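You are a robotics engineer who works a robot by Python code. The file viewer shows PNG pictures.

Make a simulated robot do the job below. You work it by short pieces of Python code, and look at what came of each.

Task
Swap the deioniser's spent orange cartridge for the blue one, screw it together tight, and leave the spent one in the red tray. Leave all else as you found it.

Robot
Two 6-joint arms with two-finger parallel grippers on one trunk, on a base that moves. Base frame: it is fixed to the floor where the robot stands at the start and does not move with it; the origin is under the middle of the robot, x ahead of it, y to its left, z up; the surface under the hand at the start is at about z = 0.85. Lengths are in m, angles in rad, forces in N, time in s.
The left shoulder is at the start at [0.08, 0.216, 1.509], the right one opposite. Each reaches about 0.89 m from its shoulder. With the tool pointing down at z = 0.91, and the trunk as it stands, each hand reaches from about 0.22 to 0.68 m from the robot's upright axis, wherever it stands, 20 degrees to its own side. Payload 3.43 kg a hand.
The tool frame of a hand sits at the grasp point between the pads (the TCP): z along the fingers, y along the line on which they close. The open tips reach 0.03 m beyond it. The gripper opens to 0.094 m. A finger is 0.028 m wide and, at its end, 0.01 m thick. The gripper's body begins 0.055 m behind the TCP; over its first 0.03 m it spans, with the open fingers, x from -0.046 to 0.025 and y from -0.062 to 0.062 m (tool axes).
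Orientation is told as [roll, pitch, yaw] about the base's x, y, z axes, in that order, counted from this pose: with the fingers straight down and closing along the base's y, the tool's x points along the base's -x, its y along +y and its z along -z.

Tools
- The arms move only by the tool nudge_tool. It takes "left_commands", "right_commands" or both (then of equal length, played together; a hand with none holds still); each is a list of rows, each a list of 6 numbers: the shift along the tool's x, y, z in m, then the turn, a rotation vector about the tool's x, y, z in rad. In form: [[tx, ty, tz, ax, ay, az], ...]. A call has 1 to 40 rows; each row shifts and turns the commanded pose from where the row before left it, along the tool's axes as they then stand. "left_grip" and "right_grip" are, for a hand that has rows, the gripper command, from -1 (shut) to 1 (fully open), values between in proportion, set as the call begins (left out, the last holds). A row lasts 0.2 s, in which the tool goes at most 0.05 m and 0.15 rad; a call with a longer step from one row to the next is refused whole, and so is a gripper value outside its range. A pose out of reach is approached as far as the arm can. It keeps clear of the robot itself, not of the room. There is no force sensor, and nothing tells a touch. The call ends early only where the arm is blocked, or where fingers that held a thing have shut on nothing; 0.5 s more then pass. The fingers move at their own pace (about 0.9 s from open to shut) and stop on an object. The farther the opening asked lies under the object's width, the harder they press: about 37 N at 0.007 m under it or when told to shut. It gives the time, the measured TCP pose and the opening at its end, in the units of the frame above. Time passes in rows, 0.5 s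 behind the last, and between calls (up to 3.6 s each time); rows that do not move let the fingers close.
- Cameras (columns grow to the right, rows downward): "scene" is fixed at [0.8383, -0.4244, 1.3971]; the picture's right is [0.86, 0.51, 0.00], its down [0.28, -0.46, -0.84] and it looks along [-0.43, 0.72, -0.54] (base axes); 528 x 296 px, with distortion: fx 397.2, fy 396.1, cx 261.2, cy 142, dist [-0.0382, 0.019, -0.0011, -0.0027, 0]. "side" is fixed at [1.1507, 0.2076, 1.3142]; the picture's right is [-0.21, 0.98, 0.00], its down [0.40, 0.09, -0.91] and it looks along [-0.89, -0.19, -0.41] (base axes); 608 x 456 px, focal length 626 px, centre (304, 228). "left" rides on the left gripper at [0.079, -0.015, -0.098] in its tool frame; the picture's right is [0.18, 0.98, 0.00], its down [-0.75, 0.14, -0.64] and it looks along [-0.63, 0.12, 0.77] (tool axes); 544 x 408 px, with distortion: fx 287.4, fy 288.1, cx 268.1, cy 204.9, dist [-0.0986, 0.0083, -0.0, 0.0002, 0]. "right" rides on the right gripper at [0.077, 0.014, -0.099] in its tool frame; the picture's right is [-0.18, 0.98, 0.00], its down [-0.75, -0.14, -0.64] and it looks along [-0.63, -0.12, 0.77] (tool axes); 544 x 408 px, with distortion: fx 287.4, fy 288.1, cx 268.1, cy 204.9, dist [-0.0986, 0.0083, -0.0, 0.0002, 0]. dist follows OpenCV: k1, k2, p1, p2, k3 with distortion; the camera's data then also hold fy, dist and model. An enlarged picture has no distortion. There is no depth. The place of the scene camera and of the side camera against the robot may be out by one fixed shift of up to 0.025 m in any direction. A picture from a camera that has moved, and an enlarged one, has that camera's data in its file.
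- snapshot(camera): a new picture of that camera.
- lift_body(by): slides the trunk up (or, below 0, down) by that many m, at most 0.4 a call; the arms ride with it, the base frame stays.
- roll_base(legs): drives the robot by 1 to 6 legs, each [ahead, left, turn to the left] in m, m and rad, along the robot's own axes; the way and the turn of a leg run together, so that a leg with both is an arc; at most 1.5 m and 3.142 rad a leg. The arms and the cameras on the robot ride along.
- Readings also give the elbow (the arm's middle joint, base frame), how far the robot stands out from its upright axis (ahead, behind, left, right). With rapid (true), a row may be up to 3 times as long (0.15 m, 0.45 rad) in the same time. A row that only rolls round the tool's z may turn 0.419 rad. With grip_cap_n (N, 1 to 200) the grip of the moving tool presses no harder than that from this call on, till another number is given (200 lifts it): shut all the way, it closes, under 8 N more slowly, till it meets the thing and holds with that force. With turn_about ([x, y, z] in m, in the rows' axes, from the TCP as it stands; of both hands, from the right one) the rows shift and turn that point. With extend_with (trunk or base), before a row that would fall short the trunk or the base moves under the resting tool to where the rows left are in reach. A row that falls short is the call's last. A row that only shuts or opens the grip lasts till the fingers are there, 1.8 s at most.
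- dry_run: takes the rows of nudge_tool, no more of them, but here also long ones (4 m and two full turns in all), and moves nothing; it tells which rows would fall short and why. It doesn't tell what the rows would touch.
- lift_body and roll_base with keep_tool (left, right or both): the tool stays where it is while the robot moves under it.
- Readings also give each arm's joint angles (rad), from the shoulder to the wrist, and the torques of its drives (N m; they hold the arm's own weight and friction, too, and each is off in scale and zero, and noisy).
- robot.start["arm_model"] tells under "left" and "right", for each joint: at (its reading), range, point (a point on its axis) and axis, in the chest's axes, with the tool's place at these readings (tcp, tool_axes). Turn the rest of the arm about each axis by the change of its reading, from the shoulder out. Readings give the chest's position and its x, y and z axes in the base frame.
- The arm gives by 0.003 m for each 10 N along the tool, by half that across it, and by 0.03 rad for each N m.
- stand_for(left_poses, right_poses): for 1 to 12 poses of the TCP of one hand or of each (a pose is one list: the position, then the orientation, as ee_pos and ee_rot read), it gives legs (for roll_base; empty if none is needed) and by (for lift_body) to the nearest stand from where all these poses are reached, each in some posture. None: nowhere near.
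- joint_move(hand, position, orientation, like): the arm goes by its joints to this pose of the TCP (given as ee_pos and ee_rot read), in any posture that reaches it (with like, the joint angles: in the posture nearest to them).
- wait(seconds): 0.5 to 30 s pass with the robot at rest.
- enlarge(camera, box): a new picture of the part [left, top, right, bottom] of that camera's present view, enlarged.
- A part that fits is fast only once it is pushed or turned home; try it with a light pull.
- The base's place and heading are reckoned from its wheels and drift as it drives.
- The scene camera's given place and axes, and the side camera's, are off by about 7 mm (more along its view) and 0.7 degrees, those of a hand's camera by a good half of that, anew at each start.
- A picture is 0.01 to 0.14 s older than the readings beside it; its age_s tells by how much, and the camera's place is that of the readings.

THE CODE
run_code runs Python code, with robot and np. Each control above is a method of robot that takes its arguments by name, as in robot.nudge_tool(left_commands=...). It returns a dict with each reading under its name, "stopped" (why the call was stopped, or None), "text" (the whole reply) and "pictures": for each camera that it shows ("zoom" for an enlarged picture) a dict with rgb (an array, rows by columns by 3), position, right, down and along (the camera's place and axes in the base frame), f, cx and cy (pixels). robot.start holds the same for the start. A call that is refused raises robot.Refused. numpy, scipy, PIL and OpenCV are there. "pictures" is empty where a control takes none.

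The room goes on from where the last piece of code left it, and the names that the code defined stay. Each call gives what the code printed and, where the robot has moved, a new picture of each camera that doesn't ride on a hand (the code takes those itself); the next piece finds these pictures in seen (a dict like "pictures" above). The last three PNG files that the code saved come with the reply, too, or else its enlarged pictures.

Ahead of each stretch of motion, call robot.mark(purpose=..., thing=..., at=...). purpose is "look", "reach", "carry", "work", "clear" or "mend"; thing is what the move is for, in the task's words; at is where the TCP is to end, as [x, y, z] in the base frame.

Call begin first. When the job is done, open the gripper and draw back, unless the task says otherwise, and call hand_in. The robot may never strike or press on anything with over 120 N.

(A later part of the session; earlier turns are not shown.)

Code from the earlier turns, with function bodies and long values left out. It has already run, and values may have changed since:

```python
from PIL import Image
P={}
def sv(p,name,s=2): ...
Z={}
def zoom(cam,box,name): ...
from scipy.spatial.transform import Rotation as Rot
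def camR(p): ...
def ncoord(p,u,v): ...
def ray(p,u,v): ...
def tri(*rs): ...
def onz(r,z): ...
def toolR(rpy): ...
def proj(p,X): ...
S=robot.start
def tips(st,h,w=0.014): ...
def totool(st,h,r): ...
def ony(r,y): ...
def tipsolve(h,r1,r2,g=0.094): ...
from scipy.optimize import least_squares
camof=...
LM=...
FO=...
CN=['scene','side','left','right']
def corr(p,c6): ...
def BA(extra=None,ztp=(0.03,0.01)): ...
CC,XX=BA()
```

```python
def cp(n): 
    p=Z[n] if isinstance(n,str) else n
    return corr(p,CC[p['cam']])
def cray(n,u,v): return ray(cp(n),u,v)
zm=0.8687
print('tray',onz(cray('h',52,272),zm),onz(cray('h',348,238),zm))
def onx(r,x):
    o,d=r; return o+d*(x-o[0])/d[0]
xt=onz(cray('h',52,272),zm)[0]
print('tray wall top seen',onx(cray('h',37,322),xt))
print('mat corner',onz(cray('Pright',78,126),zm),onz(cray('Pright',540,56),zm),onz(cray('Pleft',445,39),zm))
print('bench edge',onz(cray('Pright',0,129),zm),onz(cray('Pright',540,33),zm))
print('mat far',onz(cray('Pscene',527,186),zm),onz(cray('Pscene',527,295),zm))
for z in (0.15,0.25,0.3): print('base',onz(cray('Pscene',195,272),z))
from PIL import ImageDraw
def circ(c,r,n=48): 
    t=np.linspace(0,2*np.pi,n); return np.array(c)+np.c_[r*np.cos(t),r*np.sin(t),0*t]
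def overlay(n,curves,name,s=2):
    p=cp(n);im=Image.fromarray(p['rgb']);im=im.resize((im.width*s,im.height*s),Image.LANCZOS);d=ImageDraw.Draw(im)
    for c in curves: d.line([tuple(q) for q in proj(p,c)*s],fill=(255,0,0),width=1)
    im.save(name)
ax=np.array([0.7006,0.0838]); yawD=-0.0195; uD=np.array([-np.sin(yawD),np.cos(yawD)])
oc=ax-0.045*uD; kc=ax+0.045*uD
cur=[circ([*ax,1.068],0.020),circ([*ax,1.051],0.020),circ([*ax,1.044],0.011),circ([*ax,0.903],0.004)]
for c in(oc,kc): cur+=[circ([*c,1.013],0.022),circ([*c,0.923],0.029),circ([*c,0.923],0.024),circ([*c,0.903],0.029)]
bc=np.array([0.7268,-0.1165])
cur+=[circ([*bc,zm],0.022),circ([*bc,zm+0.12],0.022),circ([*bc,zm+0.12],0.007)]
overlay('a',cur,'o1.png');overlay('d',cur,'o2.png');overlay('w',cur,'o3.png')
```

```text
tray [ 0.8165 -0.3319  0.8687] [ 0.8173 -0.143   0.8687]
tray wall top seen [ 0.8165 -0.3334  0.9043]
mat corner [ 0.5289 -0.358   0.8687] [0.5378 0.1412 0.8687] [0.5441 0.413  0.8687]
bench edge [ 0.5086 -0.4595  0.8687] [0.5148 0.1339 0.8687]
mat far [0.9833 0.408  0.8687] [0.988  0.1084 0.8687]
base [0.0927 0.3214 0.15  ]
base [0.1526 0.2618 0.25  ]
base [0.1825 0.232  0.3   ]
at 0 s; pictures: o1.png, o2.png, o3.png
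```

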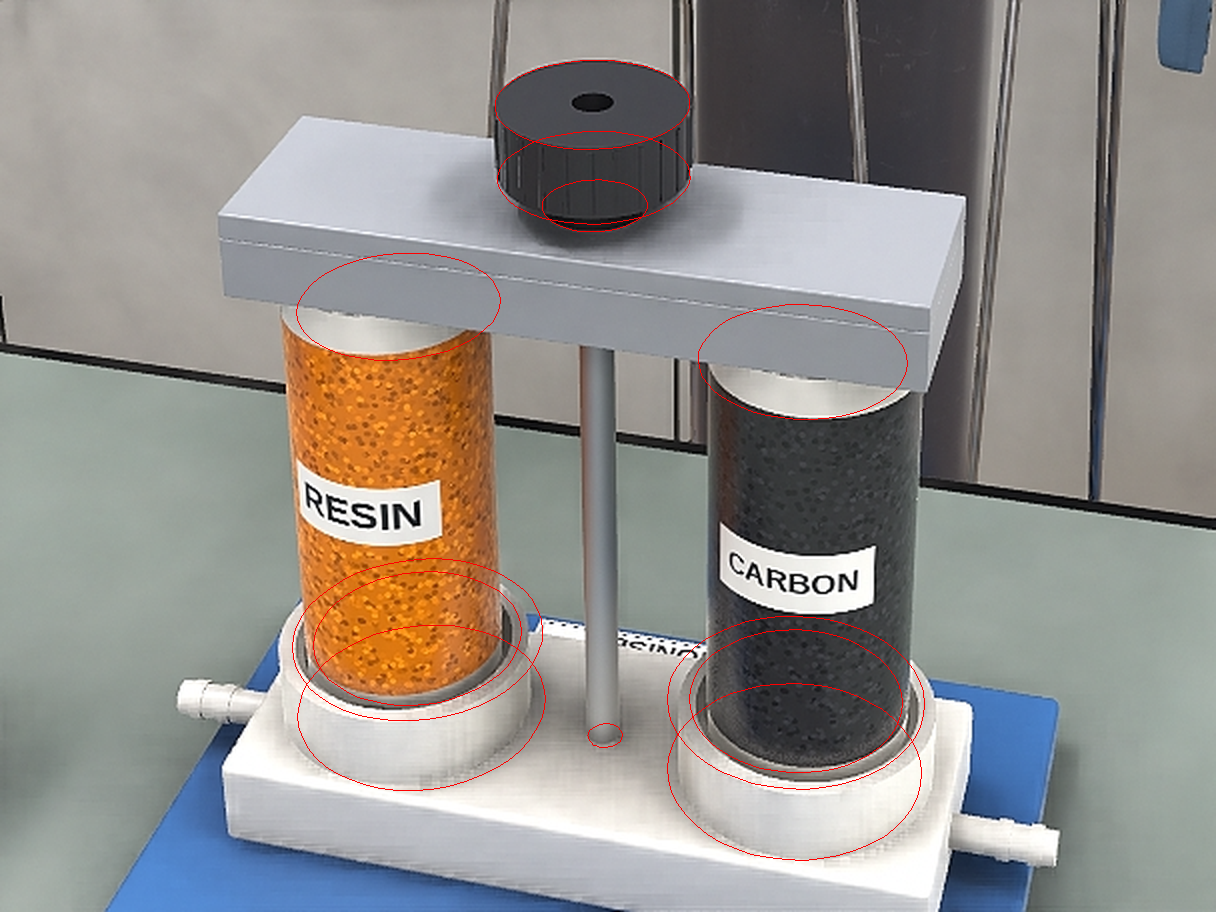

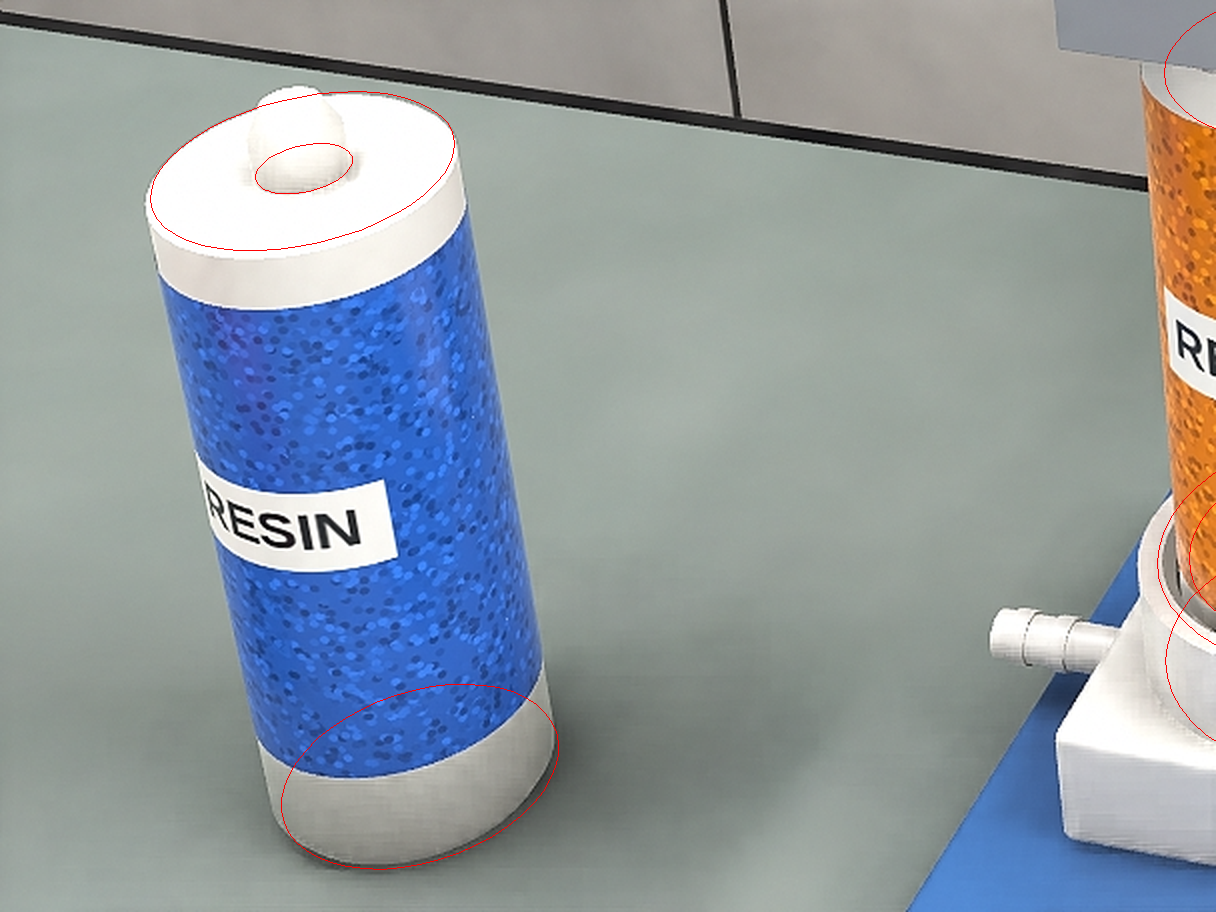

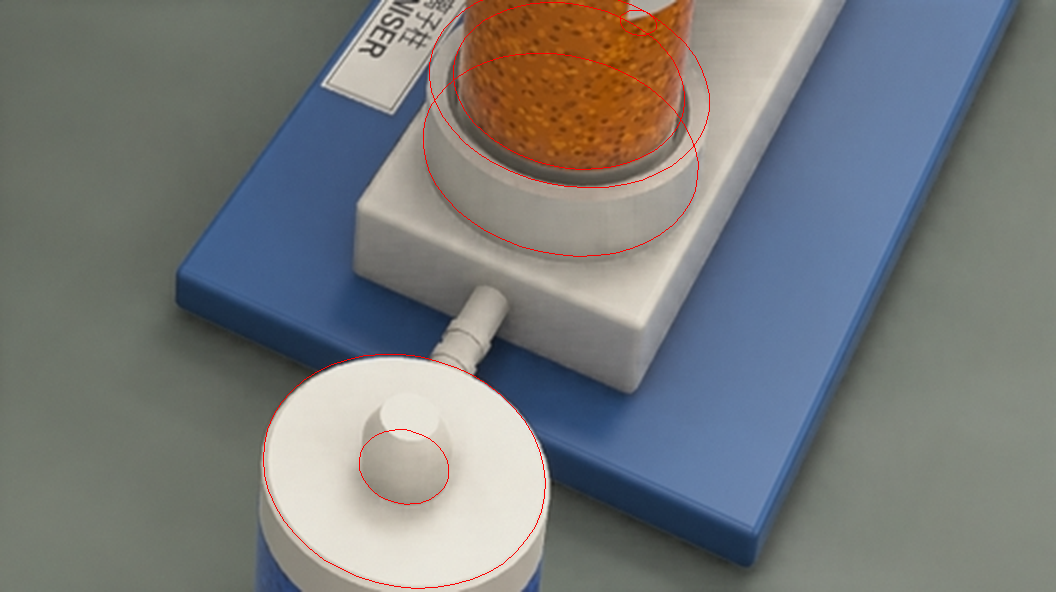

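```python
AM=S['arm_model']
def fk(h,q):
    m=AM[h];R=np.eye(3);t=np.zeros(3)
    for i in range(7):
        a=np.array(m['axis'][i]);n=np.linalg.norm(a)
        if n<.5: continue
        Ri=Rot.from_rotvec(a/n*(q[i]-m['at'][i])).as_matrix();p=np.array(m['point'][i])
        t=t+R@(p-Ri@p);R=R@Ri
    return R@np.array(m['tcp'])+t,R@np.array(m['tool_axes']).T
def ik(h,p,R,cpos,cR,q0=None):
    m=AM[h];q0=np.array(m['at'] if q0 is None else q0,float);idx=[0,1,3,4,5,6]
    pl=cR.T@(np.array(p)-cpos);Rl=cR.T@R
    def f(x):
        q=q0.copy();q[idx]=x;a,b=fk(h,q);return np.r_[a-pl,0.3*Rot.from_matrix(b@Rl.T).as_rotvec()]
    s=least_squares(f,q0[idx]);q=q0.copy();q[idx]=s.x
    rg=np.array(m['range']);mar=min(np.minimum(q-rg[:,0],rg[:,1]-q)[idx])
    return q,round(float(np.linalg.norm(s.fun)),4),round(float(mar),3)
Rz=lambda a:Rot.from_euler('z',a).as_matrix()
for b in [(0.16,-0.05,0.15),(0.15,-0.07,0.2),(0.17,0,0)]:
    print(b);cpos=np.array([b[0],b[1],1.5078]);cR=Rz(b[2])
    print(' hands',cpos[:2]+(cR@S['left_ee_pos'])[:2],cpos[:2]+(cR@S['right_ee_pos'])[:2])
    for h,p,y in [('left',[.70,.084,1.068],0),('left',[.70,.084,1.125],0),('left',[.72,.32,1.12],0),('right',[.70,.084,1.10],1.55),('right',[.70,.036,1.08],1.55),('right',[.727,-.116,1.06],1.55),('right',[.87,-.235,.985],1.),('right',[.60,-.16,.89],1.55)]:
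        print(' ',h,p,ik(h,p,toolR([0,0,y]),cpos,cR))
for z in (0.,0.2,0.4): print('shelf',onz(cray('Pright',177,27),z),onz(cray('Pright',137,53),z),onz(cray('Pright',300,4),z))
print('body bottom',onx(cray('k',200,92),0.5974+0.025),onx(cray('k',300,106),0.5974+0.046))
zoom('scene',[0,200,220,296],'x');zoom('right',[0,0,300,150],'y')
```

```text
(0.16, -0.05, 0.15)
 hands [0.7129 0.289 ] [ 0.6878 -0.1105]
  left [0.7, 0.084, 1.068] (array([-0.3325,  0.4502,  0.    ,  1.4738,  0.0002, -1.9242,  0.1826]), 0.0, 0.083)
  left [0.7, 0.084, 1.125] (array([-0.3325,  0.5004,  0.    ,  1.5785,  0.0002, -2.0791,  0.1826]), 0.0, -0.072)
  left [0.72, 0.32, 1.12] (array([ 0.1251,  0.5806,  0.    ,  1.4232,  0.0001, -2.004 , -0.2751]), 0.0, 0.003)
  right [0.7, 0.084, 1.1] (array([-0.5135,  0.5957,  0.    ,  1.3316,  0.0002, -1.9274, -0.8864]), 0.0, 0.08)
  right [0.7, 0.036, 1.08] (array([-0.4402,  0.4996,  0.    ,  1.4315,  0.0001, -1.9312, -0.9597]), 0.0, 0.076)
  right [0.727, -0.116, 1.06] (array([-0.1386,  0.3724,  0.    ,  1.5706,  0.    , -1.9432, -1.2614]), 0.0, 0.064)
  right [0.87, -0.235, 0.985] (array([ 0.1227,  0.8603,  0.    ,  0.476 , -0.0001, -1.3364, -0.9727]), 0.0, 0.441)
  right [0.6, -0.16, 0.89] (array([-0.1209, -0.0316,  0.    ,  1.5625,  0.    , -1.531 , -1.2791]), 0.0, 0.476)
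(0.15, -0.07, 0.2)
 hands [0.6853 0.2962] [ 0.6801 -0.1041]
  left [0.7, 0.084, 1.068] (array([-0.3411,  0.5021,  0.    ,  1.3888,  0.0002, -1.8911,  0.1412]), 0.0, 0.116)
  left [0.7, 0.084, 1.125] (array([-0.3411,  0.5482,  0.    ,  1.4963,  0.0002, -2.0447,  0.1412]), 0.0, -0.038)
  left [0.72, 0.32, 1.12] (array([ 0.0956,  0.6545,  0.    ,  1.2913,  0.0001, -1.9461, -0.2956]), 0.0, 0.061)
  right [0.7, 0.084, 1.1] (array([-0.4836,  0.6226,  0.    ,  1.2842,  0.0001, -1.9069, -0.8663]), 0.0, 0.1)
  right [0.7, 0.036, 1.08] (array([-0.4126,  0.5228,  0.    ,  1.3926,  0.0001, -1.9155, -0.9373]), 0.0, 0.092)
  right [0.727, -0.116, 1.06] (array([-0.1169,  0.3842,  0.    ,  1.5525,  0.    , -1.9368, -1.2331]), 0.0, 0.07)
  right [0.87, -0.235, 0.985] (array([ 0.1491,  0.8668,  0.    ,  0.463 , -0.0001, -1.3299, -0.949 ]), 0.0, 0.428)
  right [0.6, -0.16, 0.89] (array([-0.1104, -0.02  ,  0.    ,  1.5499,  0.    , -1.53  , -1.2395]), 0.0, 0.477)
(0.17, 0, 0)
 hands [0.7674 0.2526] [ 0.6828 -0.1387]
  left [0.7, 0.084, 1.068] (array([-0.2843,  0.3611,  0.    ,  1.6141,  0.0002, -1.9754,  0.2844]), 0.0, 0.032)
  left [0.7, 0.084, 1.125] (array([-0.2843,  0.4177,  0.    ,  1.716 ,  0.0002, -2.1339,  0.2844]), 0.0, -0.127)
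  left [0.72, 0.32, 1.12] (array([ 0.2184,  0.4436,  0.    ,  1.6564,  0.    , -2.1002, -0.2184]), 0.0, -0.093)
  right [0.7, 0.084, 1.1] (array([-0.5872,  0.5851,  0.    ,  1.3502,  0.0002, -1.9354, -0.9627]), 0.0, 0.072)
  right [0.7, 0.036, 1.08] (array([-0.5097,  0.4983,  0.    ,  1.4337,  0.0002, -1.9321, -1.0403]), 0.0, 0.075)
  right [0.727, -0.116, 1.06] (array([-0.2059,  0.4052,  0.    ,  1.5197,  0.0001, -1.925 , -1.3441]), 0.0, 0.082)
  right [0.87, -0.235, 0.985] (array([ 0.0311,  0.9927,  0.    ,  0.2177, -0.    , -1.1909, -1.0311]), 0.0114, 0.183)
  right [0.6, -0.16, 0.89] (array([-0.1577,  0.0055,  0.    ,  1.5216,  0.    , -1.5272, -1.3923]), 0.0, 0.48)
shelf [ 0.5181 -0.4672  0.    ] [ 0.5687 -0.6482  0.    ] [ 0.5305 -0.0255  0.    ]
shelf [ 0.5049 -0.4084  0.2   ] [ 0.5469 -0.5582  0.2   ] [ 0.5152 -0.0428  0.2   ]
shelf [ 0.4918 -0.3496  0.4   ] [ 0.525  -0.4683  0.4   ] [ 0.4999 -0.06    0.4   ]
body bottom [0.6224 0.2295 1.1303] [0.6434 0.2523 1.1356]
x (296, 528, 3) {'position': array([ 0.8383, -0.4244,  1.3971]), 'right': array([0.8586, 0.5126, 0.    ]), 'down': array([ 0.2774, -0.4645, -0.841 ]), 'along': array([-0.4311,  0.7221, -0.541 ]), 'f': 940.9, 'cx': 625.5, 'cy': -80.6, 'age_s': 0.04}
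y (410, 544, 3) {'position': array([ 0.4367, -0.1245,  1.1637]), 'right': array([ 0.184 ,  0.9829, -0.0003]), 'down': array([ 0.7528, -0.1407,  0.643 ]), 'along': array([ 0.632 , -0.1185, -0.7659]), 'f': 442.1, 'cx': 492.1, 'cy': 384.8, 'age_s': 0.044}
at 0 s; pictures: x.png, y.png
```

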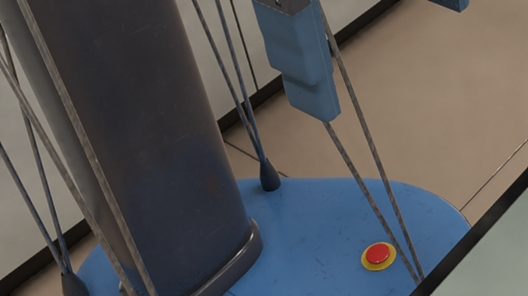

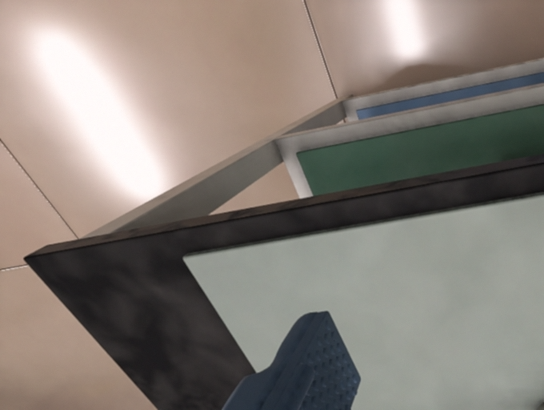

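```python
CC,XX=BA(ztp=(0.03,0.0001))
zm=XX['L1'][2]
for z in (0.2,0.25,0.3):
    print(z,[onz(cray('x',u,v),z)[:2] for u,v in [(240,179),(300,177),(380,179),(420,188),(450,204),(470,224),(270,187),(100,242),(262,262)]])
```

```text
bL i [-4.5784  0.7604]
F j [-3.1835 -0.8305]
F k [2.6981 1.1958]
F t [0.104  2.8849]
cost 21.744975746145762 zt,w [0.03   0.0135] 0.00010003282612446402
scene [-0.0004  0.0121  0.0214  0.0037  0.0006  0.0099]
side [ 0.0032  0.0158  0.0117 -0.0055 -0.0015 -0.0051]
left [-0.0005  0.0083  0.0164 -0.0015 -0.0001 -0.0007]
right [-0.0003 -0.0041  0.0128  0.0046  0.0059 -0.0001]
L1 [0.5484 0.2761 0.8584] [0.0009 0.0005 0.0009]
L2 [0.5512 0.4054 0.8584] [0.001  0.0008 0.001 ]
L3 [0.5808 0.4048 0.8584] [0.001  0.0008 0.001 ]
L4 [0.578  0.2757 0.8582] [0.0009 0.0005 0.0009]
pNR [ 0.6361 -0.0143  0.8699] [0.001  0.0008 0.0009]
pNL [0.638  0.1851 0.8699] [0.0008 0.0005 0.0009]
pFL [0.7683 0.1822 0.87  ] [0.0015 0.001  0.001 ]
pFR [ 0.7642 -0.0147  0.87  ] [0.0011 0.001  0.001 ]
wNR [0.6689 0.0037 0.8928] [0.001  0.0008 0.001 ]
wFR [0.7321 0.0018 0.8934] [0.001  0.0009 0.0012]
wNL [0.6715 0.1656 0.8933] [0.001  0.0007 0.001 ]
wFL [0.7349 0.1662 0.8921] [0.001  0.0007 0.0011]
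bR [ 0.6994 -0.0239  0.883 ] [0.001  0.001  0.0013]
bL [0.7028 0.1902 0.8838] [0.001  0.0008 0.0012]
blue [ 0.7268 -0.1165  0.9907] [0.0008 0.0008 0.0011]
nut [0.7004 0.0838 1.0579] [0.0009 0.0007 0.0008]
hFR [0.722  0.0086 1.0339] [0.0008 0.0008 0.0009]
hNR [0.6764 0.0098 1.0337] [0.0008 0.0007 0.0008]
hNL [0.6794 0.1588 1.0337] [0.0009 0.0007 0.0008]
hFL [0.7251 0.1581 1.0337] [0.0009 0.0008 0.0009]
Traceback (most recent call last):
  File "code12", line 5, in <module>
    print(z,[onz(cray('x',u,v),z)[:2] for u,v in [(240,179),(300,177),(380,179),(420,188),(450,204),(470,224),(270,187),(100,242),(262,262)]])
                 ~~~~^^^^^^^^^
  File "code10", line 5, in cray
    def cray(n,u,v): return ray(cp(n),u,v)
                                ~~^^^
  File "code10", line 4, in cp
    return corr(p,CC[p['cam']])
                     ~^^^^^^^
KeyError: 'cam'
at 0 s; pictures: none, as the robot has not moved
```

```python
def zoom(cam,box,name,save=True):
    r=robot.enlarge(camera=cam,box=[int(b) for b in box]); p=r['pictures']['zoom']; p['cam']=cam; Z[name]=p
    if save: Image.fromarray(p['rgb']).save(name+'.png')
    return p
def snap(cam,name,s=2):
    r=robot.snapshot(camera=cam);p=r['pictures'][cam];p['cam']=cam;Z[name]=p
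    if s: sv(p,name+'.png',s)
    return p
Z['x']['cam']='scene'
for z in (0.2,0.25,0.3):
    print(z,[onz(cray('x',u,v),z)[:2] for u,v in [(240,179),(300,177),(380,179),(420,188),(450,204),(470,224),(270,187),(100,242),(262,262)]])
print(robot.stand_for(left_poses=[[.70,.084,1.068,0,0,0],[.70,.084,1.10,0,0,0]],right_poses=[[.70,.084,1.09,0,0,1.55],[.727,-.116,1.05,0,0,1.55],[.875,-.235,.985,0,0,1.2]])['text'])
```

```text
0.2 [array([-0.2568,  0.1786]), array([-0.1752,  0.2308]), array([-0.0591,  0.2932]), array([0.0099, 0.3114]), array([0.0726, 0.3103]), array([0.1244, 0.2953]), array([-0.2013,  0.1914]), array([-0.3413, -0.0139]), array([-0.0994,  0.0851])]
0.25 [array([-0.2105,  0.1534]), array([-0.1324,  0.2033]), array([-0.0212,  0.2631]), array([0.0448, 0.2805]), array([0.1049, 0.2794]), array([0.1545, 0.2651]), array([-0.1573,  0.1656]), array([-0.2914, -0.0309]), array([-0.0597,  0.0638])]
0.3 [array([-0.1642,  0.1281]), array([-0.0895,  0.1758]), array([0.0168, 0.233 ]), array([0.0798, 0.2496]), array([0.1372, 0.2486]), array([0.1846, 0.2349]), array([-0.1134,  0.1399]), array([-0.2415, -0.048 ]), array([-0.0201,  0.0426])]
legs: [[0.15, -0.15, 0.0], [0.0, 0.0, 0.524]]
by: 0.0
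at 0 s; pictures: scene, side
```

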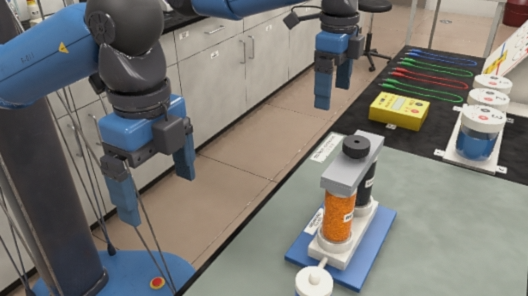

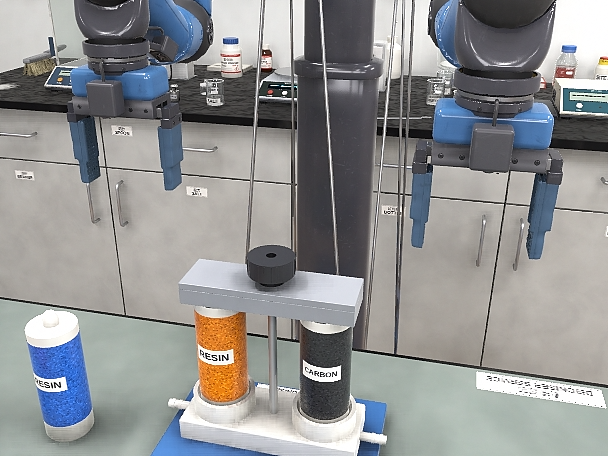

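```python
robot.mark(purpose="reach",thing="deioniser's thumb nut",at=[0.670,0.287,1.065])
st=robot.roll_base(legs=[[0.137,-0.118,0.24]]);print(st['text'])
S1=st
snap('left','l1');snap('right','r1')
```

```text
t: 2.2
left_ee_pos: [0.6707, 0.2892, 1.0651]
left_ee_rot: [0.0, 0.001, 0.246]
left_grip_width: 0.0942
left_joint angles: [0.072, 0.496, 0.0, 1.384, 0.0, -1.881, -0.072]
left_joint torques: [0.14, 16.79, -0.73, 7.55, 0.07, 0.03, 0.01]
left_elbow: [0.3712, 0.1932, 1.207]
right_ee_pos: [0.684, -0.1106, 1.0651]
right_ee_rot: [-0.003, 0.001, 0.244]
right_grip_width: 0.094
right_joint angles: [-0.175, 0.281, 0.0, 1.721, 0.0, -2.002, 0.175]
right_joint torques: [-0.33, 16.03, 0.26, 4.38, -0.16, 0.04, -0.01]
right_elbow: [0.4106, -0.2348, 1.1709]
trunk travel left (down, up): [-0.84, 0.0]
robot x, y, heading: [0.1546, -0.1003, 0.245]
stands out: [0.643, 0.403, 0.362, 0.378]
chest position: [0.1523, -0.1015, 1.5086]
chest axes: [[0.97, 0.2431, 0.0009], [-0.2431, 0.97, -0.0012], [-0.0011, 0.0009, 1.0]]
at 2 s; pictures: scene, side, l1.png, r1.png
```

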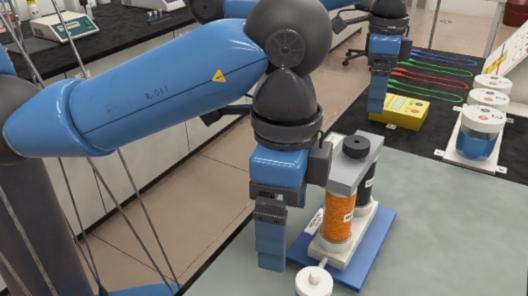

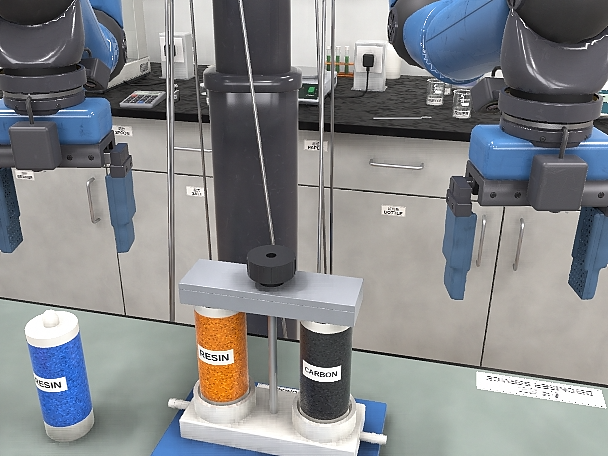

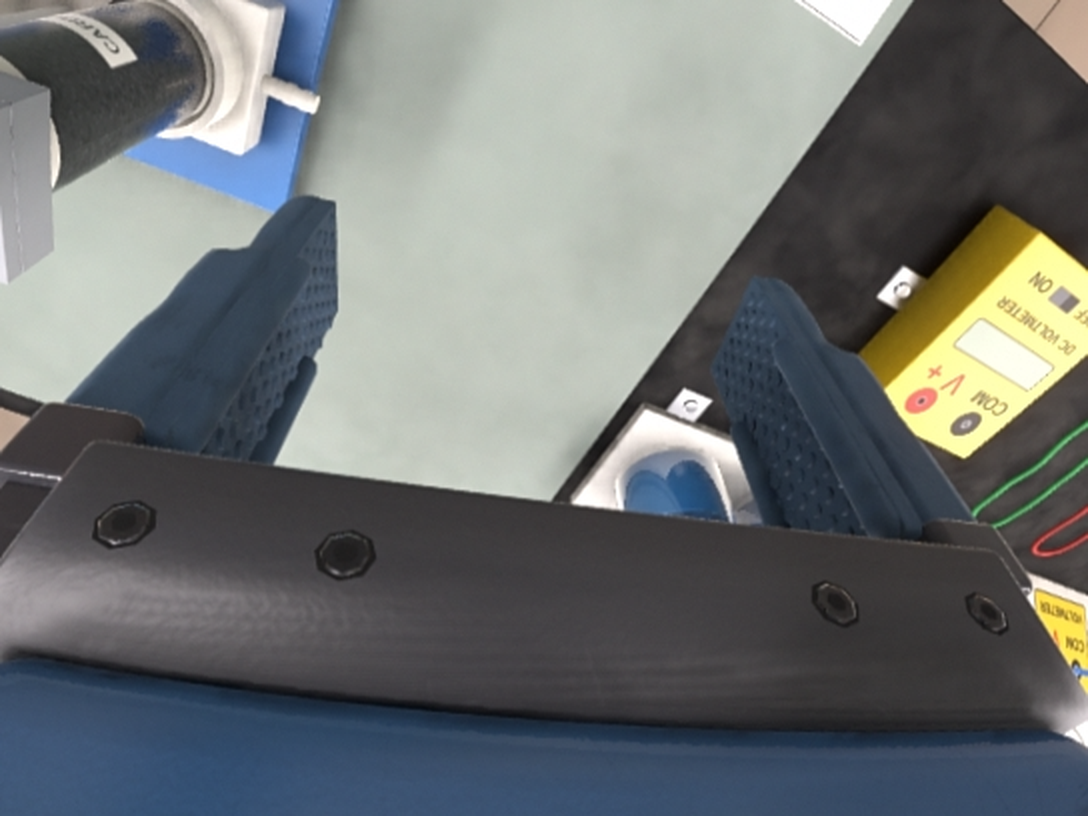

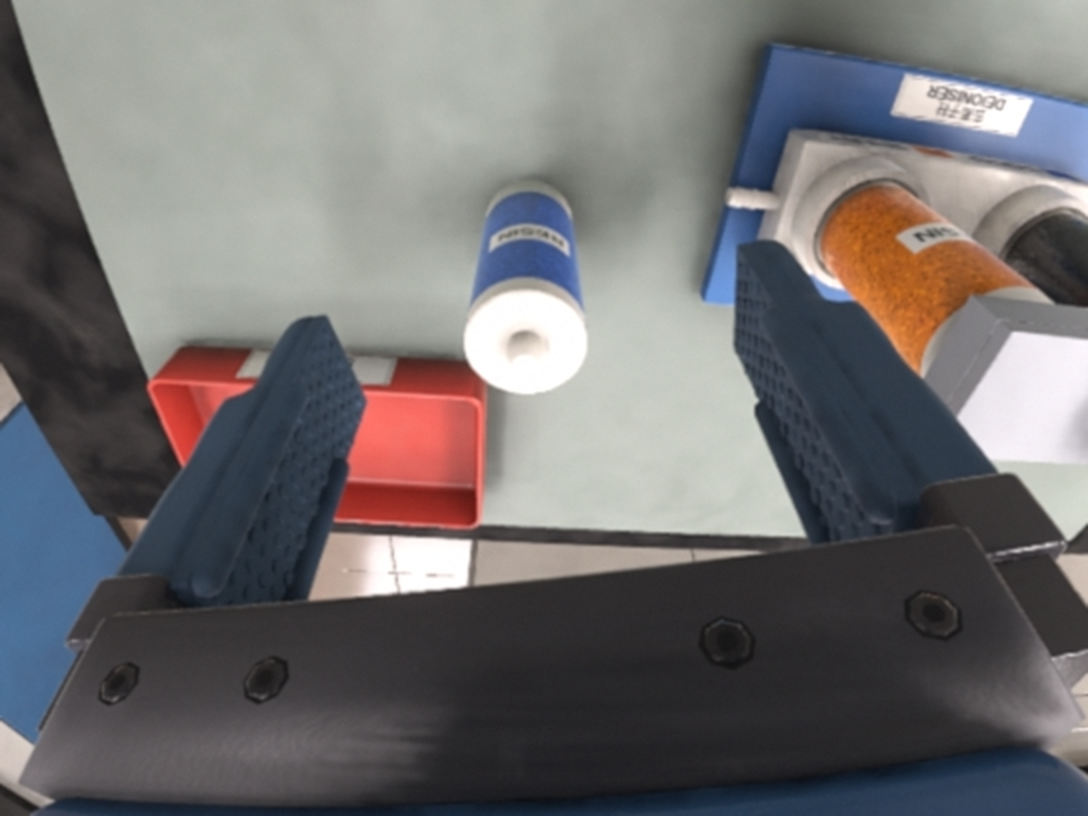

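```python
r=robot.snapshot(camera='left');print(r['text'])
S1=r if 'left_ee_pos' in r else S1
zoom('side',[430,200,608,320],'k1');zoom('side',[0,160,160,280],'j1');zoom('scene',[230,200,330,280],'m1')
for n,h in [('k1','left'),('j1','right'),('m1','right')]: print(n,proj(cp(n),tips(S1,h,0.0135)))
```

```text
taken
k1 [[137.464  360.5549]
 [108.0203 303.3599]
 [534.749  356.3394]
 [486.9984 299.6066]]
j1 [[ 64.4603 360.0101]
 [106.9181 310.4619]
 [461.3967 358.0039]
 [487.3147 308.7387]]
m1 [[292.7936 234.3771]
 [204.6136 214.2639]
 [354.9849  26.9828]
 [279.183   12.5561]]
at 2 s; pictures: k1.png, j1.png, m1.png
```

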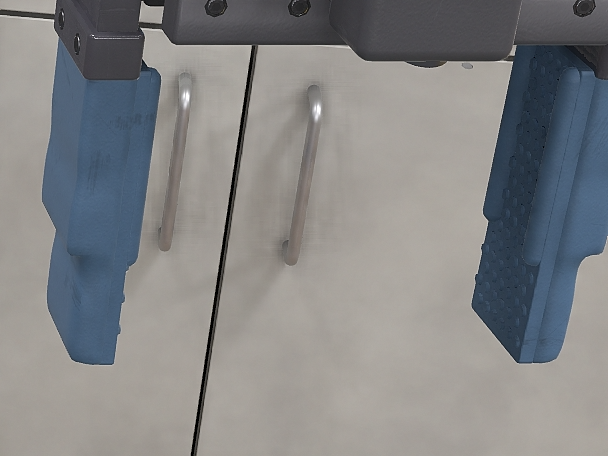

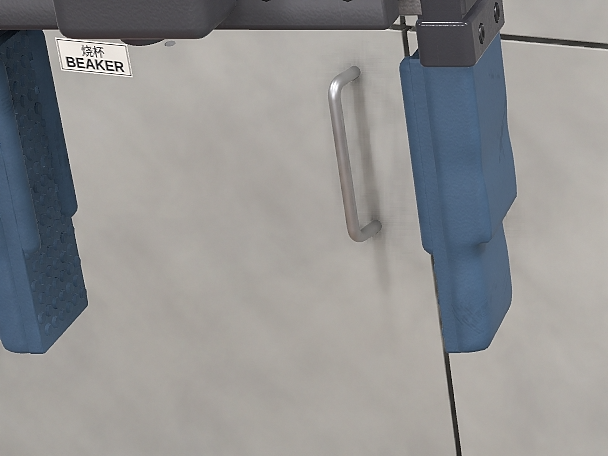

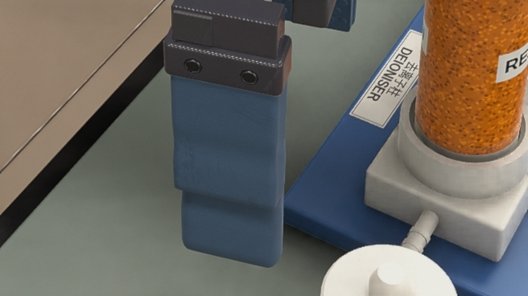

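```python
zoom('left',[0,0,190,145],'g1');zoom('right',[340,10,544,220],'i1');zoom('right',[65,80,305,275],'h1')
for n in ['g1','i1','h1']:
    print(n,{k:proj(cp(n),X)[0].round(1) for k,X in XX.items() if np.all(np.abs(proj(cp(n),X)[0]-[272,205])<[280,215])})
```

```text
g1 {'pFL': array([410.9, 323.2]), 'wNL': array([372.9,  61.8]), 'wFL': array([358.7, 249.9]), 'bL': array([443.7, 189.3]), 'hFL': array([ 21.5, 389.2])}
i1 {'pNR': array([191.1,  71.9]), 'pFL': array([403.8, 316.9]), 'pFR': array([128.5, 296.1]), 'wNR': array([218.8, 156.4]), 'wFR': array([177.4, 269.8]), 'wNL': array([514.9, 182.9]), 'wFL': array([436. , 288.5]), 'bR': array([145.3, 206. ]), 'bL': array([500.4, 235.5]), 'hNR': array([404.2, 315.7])}
h1 {'blue': array([424.6, 223. ])}
at 2 s; pictures: g1.png, i1.png, h1.png
```

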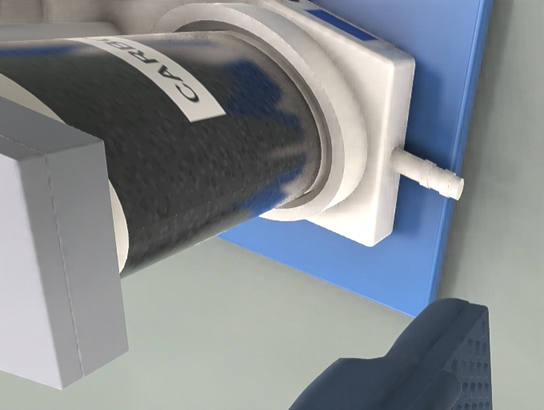

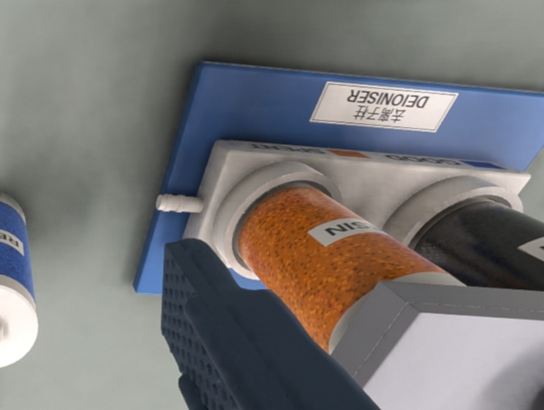

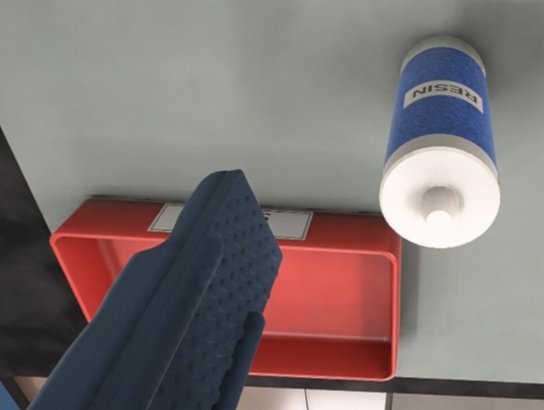

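```python
ST={'0':S,'1':S1}
for n in ['g','o','p','u','h','i','q','t','Pleft','Pright']: Z[n]['st']='0'
for n in ['g1','i1','h1','l1','r1']: Z[n]['st']='1'
FO=[(n,u,v,'0',h,sx,sy) for n,u,v,_,h,sx,sy in FO]
FO+=[('k1',114,365,'1','left',-1,-1),('k1',518,363,'1','left',-1,1),('k1',471,306,'1','left',1,1),
('j1',45,353.5,'1','right',-1,-1),('j1',88,303,'1','right',1,-1),('j1',446,352,'1','right',-1,1),('m1',350,32,'1','right',-1,1)]
LM['wNL']+=[('g1',414,58),('i1',531,175)];LM['wFL']+=[('g1',374,247)];LM['bL']=[('g',502,294),('a',528,424),('g1',461,189)];LM['hFL']+=[('g1',62,390)];LM['hNL']+=[('g1',19,160)]
LM['pNR']+=[('i1',201,62)];LM['pFR']+=[('i1',136,293)];LM['wNR']+=[('i1',228,150)];LM['bR']+=[('i1',157,202)];LM['hNR']+=[('i1',420,312)];LM['blue']+=[('h1',439.5,221)]
LM['L3']+=[('l1',430,22.5)]
def BA2(verbose=True,X0d=None):
    names=list(LM)
    keys=sorted(set([(Z[n]['st'],Z[n]['cam']) for k in LM for n,_,_ in LM[k] if Z[n]['cam'] in('left','right')]+[(f[3],f[4]) for f in FO]))
    nk=len(keys)
    X0=[XX[k] if k in XX else tri(*[ray(cp(n),u,v) for n,u,v in LM[k]])[0] for k in names]
    x0=np.r_[np.ravel([CC[c] for c in CN]),0.0135,np.zeros(3),np.zeros(6*nk),np.ravel(X0)]
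    def res(x,pr=False):
        C=dict(zip(CN,x[:24].reshape(4,6)));w=x[24];T=x[25:28];N=dict(zip(keys,x[28:28+6*nk].reshape(-1,6)));X=dict(zip(names,x[28+6*nk:].reshape(-1,3)));r=[];cache={}
        PO={}
        for s_,h in keys:
            p0=np.array(ST[s_][h+'_ee_pos']);Rr=toolR(ST[s_][h+'_ee_rot']);n=N[(s_,h)]
            p=p0+n[:3];R=Rot.from_rotvec(n[3:]).as_matrix()@Rr
            if s_=='0': p=Rz(T[2])@(p-[.7,0,0])+[.7+T[0],T[1],0];R=Rz(T[2])@R
            PO[(s_,h)]=(p,R,p0,Rr);r+=list(n[:3]/0.0005)+list(n[3:]/0.0015)
        def pp(n):
            if n not in cache:
                q=corr(Z[n],C[Z[n]['cam']])
                if Z[n]['cam'] in('left','right'):
                    p,R,p0,Rr=PO[(Z[n]['st'],Z[n]['cam'])];D=R@Rr.T
                    q['position']=p+D@(q['position']-p0)
                    for a in('right','down','along'):q[a]=D@q[a]
                cache[n]=q
            return cache[n]
        for k in names:
            for n,u,v in LM[k]:
                e=proj(pp(n),X[k])[0]-[u,v];r+=list(e/(1.0 if k[0] in 'hLn' else 2))
                if pr and np.abs(e).max()>2.5: print(k,n,e)
        for n,u,v,s_,h,sx,sy in FO:
            p,R,_,_=PO[(s_,h)]
            e=proj(pp(n),p+R@[sx*w,sy*ST[s_][h+'_grip_width']/2,0.03])[0]-[u,v];r+=list(e/(3 if Z[n]['cam'] in('left','right') else 1.5))
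            if pr and np.abs(e).max()>2.5: print('F',n,e)
        for c in CN:
            s=0.02 if c in('scene','side') else 0.01
            r+=list(C[c][:3]/s)+list(C[c][3:]/(0.012 if c in('scene','side') else 0.008))
        r+=[(w-0.0137)/0.0005]+list(T/0.02)
        for grp in [['L1','L2','L3','L4'],['pNR','pNL','pFL','pFR'],['hFR','hNR','hNL','hFL']]:
            zs=np.array([X[k][2] for k in grp]);r+=list((zs-zs.mean())/0.0003)
        return np.array(r)
    s=least_squares(res,x0,loss='soft_l1',x_scale=0.01,max_nfev=25);res(s.x,True)
    print('cost',s.cost,'T',s.x[25:28]);print(dict(zip(keys,s.x[28:28+6*nk].reshape(-1,6))))
    C=dict(zip(CN,s.x[:24].reshape(4,6)));X=dict(zip(names,s.x[28+6*nk:].reshape(-1,3)))
    if verbose:
        for c in C:print(c,C[c])
        for i,k in enumerate(names):print(k,X[k])
    return C,X
CC,XX=BA2()
zm=XX['L1'][2]
print('tray bottom',onz(cray('h1',88,199),zm),onz(cray('h1',380,215),zm))
for hh in (0.03,0.035,0.04,0.045): print(hh,[onz(cray('h1',u,v),zm+hh)[:2] for u,v in [(48,234),(398,252),(394,382),(250,376)]])
print('floor far',onz(cray('h1',388,338),zm+0.003))
```

```text
pNR i1 [-0.1264  3.6922]
wNL a [2.5252 0.4447]
wNL g1 [-14.874    1.3459]
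bR a [-0.5816 -3.2065]
F k [3.06   1.0282]
F o [10.9663  4.7347]
F t [0.3498 4.5689]
F j1 [-4.5741  1.0225]
cost 42.2439087332902 T [-0.0014  0.0053  0.0104]
{('0', 'left'): array([ 0.0001, -0.0004, -0.0002,  0.0004, -0.0001, -0.0005]), ('0', 'right'): array([-0.0001,  0.0004, -0.0001,  0.0001,  0.0006,  0.0018]), ('1', 'left'): array([ 0.    , -0.0006, -0.    , -0.0006, -0.0001, -0.0003]), ('1', 'right'): array([-0.    ,  0.0005,  0.0004,  0.0001, -0.0004,  0.0002])}
scene [ 0.0078  0.0117  0.0246  0.0069 -0.0112  0.0093]
side [ 0.0119  0.0185  0.014  -0.0007 -0.0085 -0.0109]
left [-0.0011  0.0085  0.0151 -0.0007  0.0007  0.0004]
right [-0.0001 -0.0046  0.0128  0.0012  0.005  -0.0017]
L1 [0.5436 0.2795 0.8588]
L2 [0.5451 0.4089 0.8589]
L3 [0.5748 0.4085 0.8588]
L4 [0.5733 0.2793 0.8585]
pNR [ 0.6337 -0.0101  0.8702]
pNL [0.6342 0.1892 0.8702]
pFL [0.7646 0.1873 0.8702]
pFR [ 0.7624 -0.0093  0.8702]
wNR [0.6666 0.0079 0.893 ]
wFR [0.7301 0.0074 0.8927]
wNL [0.667  0.1714 0.8923]
wFL [0.7312 0.1706 0.8921]
bR [ 0.6972 -0.0184  0.8838]
bL [0.6999 0.1944 0.8832]
blue [ 0.7265 -0.1107  0.9899]
nut [0.6988 0.0889 1.0574]
hFR [0.721  0.0141 1.0332]
hNR [0.6752 0.0149 1.0332]
hNL [0.6771 0.1641 1.0332]
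hFL [0.7227 0.1632 1.0332]
tray bottom [ 0.8175 -0.3261  0.8588] [ 0.818  -0.1458  0.8588]
0.03 [array([ 0.8227, -0.3363]), array([ 0.8231, -0.1323]), array([ 0.947 , -0.1344]), array([ 0.9466, -0.2396])]
0.035 [array([ 0.8187, -0.3321]), array([ 0.8191, -0.132 ]), array([ 0.9406, -0.1341]), array([ 0.9402, -0.2373])]
0.04 [array([ 0.8146, -0.328 ]), array([ 0.815 , -0.1317]), array([ 0.9342, -0.1337]), array([ 0.9339, -0.2349])]
0.045 [array([ 0.8106, -0.3238]), array([ 0.811 , -0.1313]), array([ 0.9278, -0.1334]), array([ 0.9275, -0.2326])]
floor far [ 0.9289 -0.141   0.8618]
at 2 s; pictures: none, as the robot has not moved
```

```python
from scipy.ndimage import gaussian_filter1d
CMD={'left':np.array([0.6707,0.2886,1.0650,0.245]),'right':np.array([0.684,-0.1101,1.0652,0.245])}
def path(start,wps,v=0.035,w=0.14,blend=0.02,n=None):
    W=np.vstack([start,np.array(wps,float)]);sc=np.array([1,1,1,v/w])
    seg=[max(np.linalg.norm(d[:3]),abs(d[3])*v/w,1e-9) for d in np.diff(W,axis=0)]
    s=np.r_[0,np.cumsum(seg)];L=s[-1];ss=np.linspace(0,L,600)
    D=np.c_[[np.interp(ss,s,W[:,i]) for i in range(4)]].T
    if len(W)>2 and blend>0:
        sg=blend/L*600/2;E=np.vstack([2*D[0]-D[:0:-1],D,2*D[-1]-D[-2::-1]]);D=gaussian_filter1d(E,sg,axis=0)[599:1199]
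    N=n or max(2,int(np.ceil(L/v+1.4)))
    sp=np.minimum(1,np.minimum((np.arange(N)+1)/2.,(N-np.arange(N))/2.6));u=np.r_[0,np.cumsum(sp)]/sp.sum()*L
    return np.c_[[np.interp(u,ss,D[:,i]) for i in range(4)]].T
def rows(Q):
    return [list(map(float,np.r_[toolR([0,0,a[3]]).T@(b[:3]-a[:3]),0,0,-(b[3]-a[3])])) for a,b in zip(Q[:-1],Q[1:])]
def gv(wd): return float(np.clip(2*wd/0.094-1,-1,1))
def show(st,hs=('left','right')):
    print('t',st['t'],'stopped',st['stopped'],'chest',st['chest position'])
    for h in hs: print(h,st[h+'_ee_pos'],st[h+'_ee_rot'],'w',st[h+'_grip_width'],'cmd',CMD[h],'\n  q',st[h+'_joint angles'],'tau',st[h+'_joint torques'])
def run(h,Q,grip=None,quiet=False,**kw):
    a={h+'_commands':rows(Q)}
    if grip is not None:a[h+'_grip']=grip
    st=robot.nudge_tool(**a,**kw);CMD[h]=Q[-1].copy()
    if not quiet: show(st,(h,))
    if st['stopped']: print(st['text'])
    return st
def grip(h,g,**kw): return run(h,np.array([CMD[h],CMD[h]]),grip=g,**kw)
ax=XX['nut'][:2].copy()
Q=path(CMD['left'],[[0.685,0.20,1.102,-1.2],[*ax,1.102,-2.75],[*ax,1.088,-2.95]],w=0.26)
print(Q)
print(robot.dry_run(left_commands=rows(Q)+[[0,0,0.019,0,0,0],[0,0,0,0,0,-2.87],[0,0,0,0,0,-2.87]])['text'])
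```

```text
[[ 0.6707  0.2886  1.065   0.245 ]
 [ 0.6719  0.2809  1.0682  0.1188]
 [ 0.6744  0.2654  1.0747 -0.1337]
 [ 0.6769  0.2499  1.0812 -0.3862]
 [ 0.6794  0.2344  1.0876 -0.6387]
 [ 0.6819  0.2189  1.0941 -0.8912]
 [ 0.6844  0.2034  1.1003 -1.1437]
 [ 0.6867  0.1859  1.102  -1.3962]
 [ 0.689   0.1678  1.102  -1.6487]
 [ 0.6913  0.1497  1.102  -1.9012]
 [ 0.6935  0.1316  1.102  -2.1537]
 [ 0.6958  0.1135  1.102  -2.4062]
 [ 0.698   0.0957  1.1017 -2.6587]
 [ 0.6988  0.0891  1.0946 -2.8529]
 [ 0.6988  0.0889  1.088  -2.95  ]]
every row is in reach
at 2 s; pictures: scene, side
```

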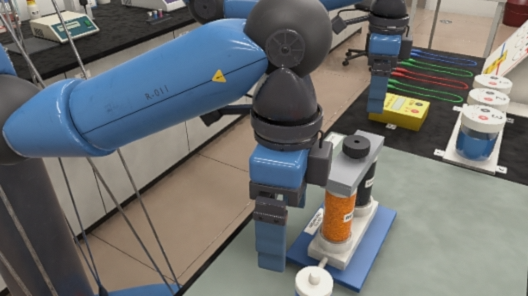

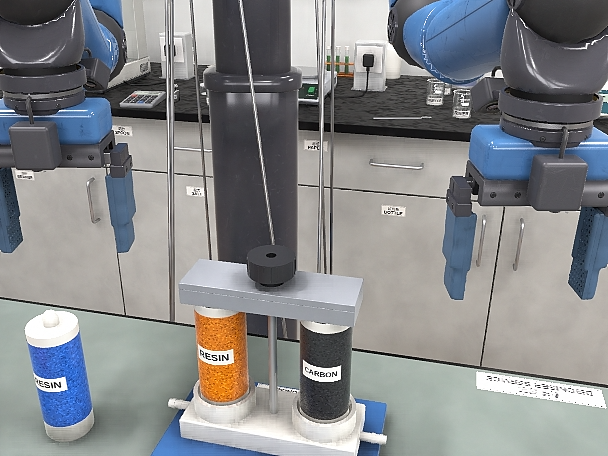

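```python
robot.mark(purpose="reach",thing="deioniser's thumb nut",at=[float(ax[0]),float(ax[1]),1.069])
try:
    st=run('left',Q,grip=gv(0.060))
except robot.Refused as e:
    print('refused',e)
    Q=path(CMD['left'],[[0.685,0.20,1.102,-1.2],[*ax,1.102,-2.75],[*ax,1.088,-2.95]],w=0.145)
    st=run('left',Q,grip=gv(0.060))
ST['2']=st
snap('left','l2');Z['l2']['st']='2'
zoom('side',[190,190,360,317],'s2');zoom('scene',[300,100,420,190],'c2')
for n in ['s2','c2','l2']: print(n,proj(cp(n),tips(st,'left',0.0135)),proj(cp(n),XX['nut']))
```

```text
refused row 2 steps farther than a row can; nothing moved
t 7.4 stopped None chest [0.1531, -0.1029, 1.5095]
left [0.7005, 0.0862, 1.0862] [-0.002, -0.002, -2.954] w 0.0599 cmd [ 0.6988  0.0889  1.088  -2.95  ] 
  q [-0.321, 0.525, 0.0, 1.408, -0.002, -1.937, -2.878] tau [0.01, 17.94, -0.53, 7.14, 0.02, 0.02, 0.02]
s2 [[409.8758 217.6798]
 [405.1509 271.3211]
 [157.0307 212.156 ]
 [140.0499 265.3079]] [[290.598  234.5357]]
c2 [[234.2643 105.452 ]
 [292.1932 115.2069]
 [211.3154 172.0941]
 [273.8078 183.6381]] [[251.9562 136.8813]]
l2 [[207.4598 156.6687]
 [211.0988 103.3495]
 [325.3391 175.3746]
 [343.2152 127.1788]] [[266.6304 144.3164]]
at 7 s; pictures: scene, side, l2.png, s2.png, c2.png
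```

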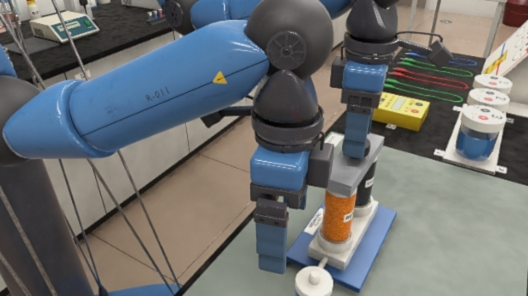

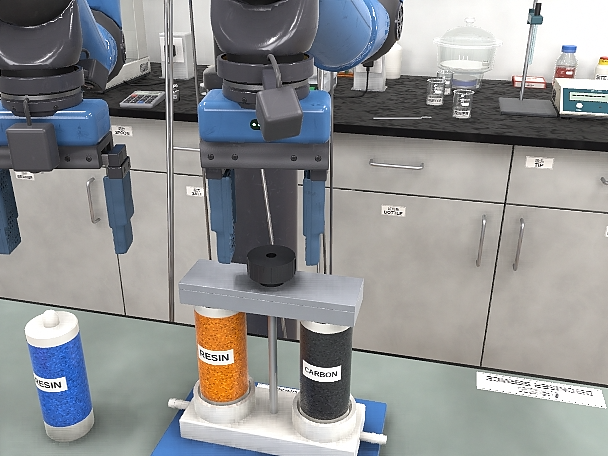

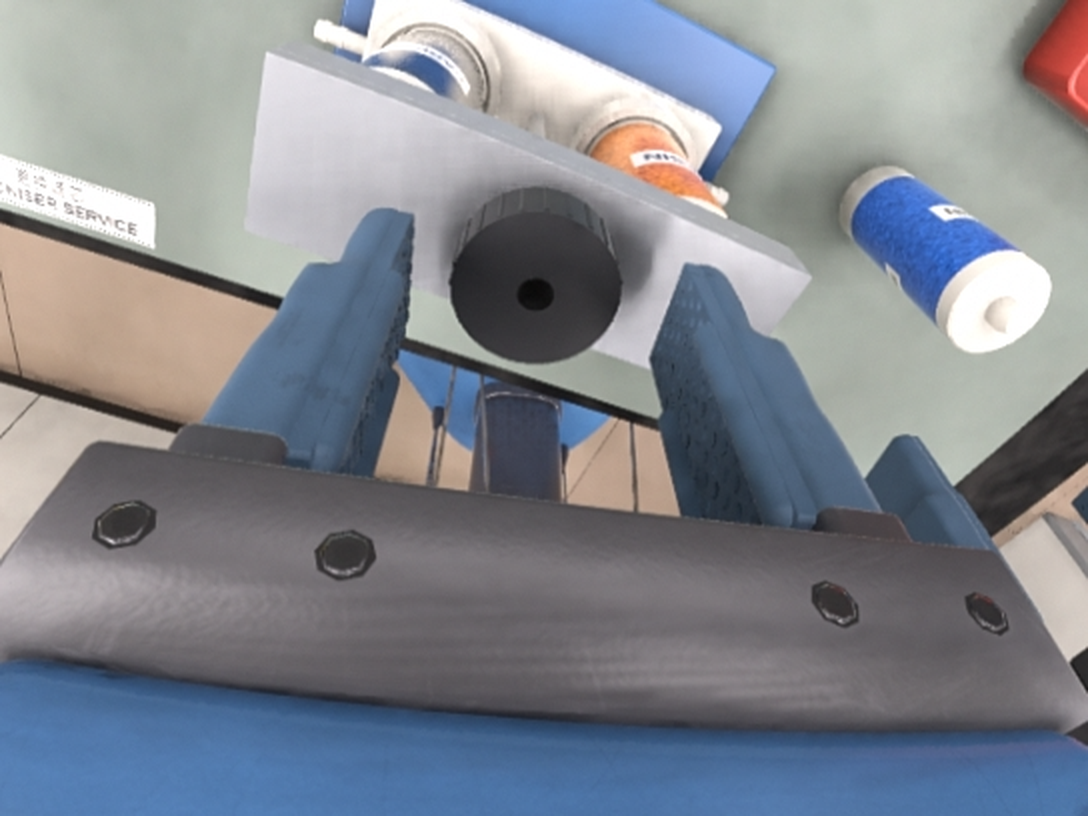

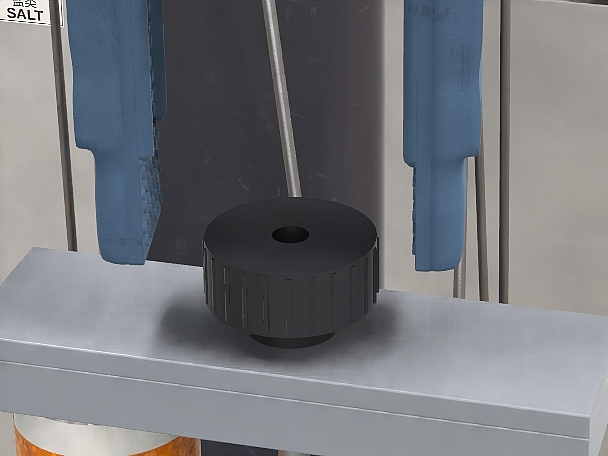

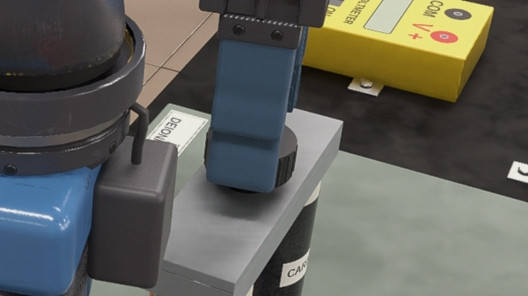

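```python
zoom('left',[110,0,420,232],'g2')['st']='2'
zoom('left',[190,80,360,207],'o2')['st']='2'
zoom('left',[400,60,544,190],'b2')['st']='2'
sv(Z['g2'],'g2.png');sv(Z['o2'],'o2.png')
```

```text
at 7 s; pictures: b2.png, g2.png, o2.png
```

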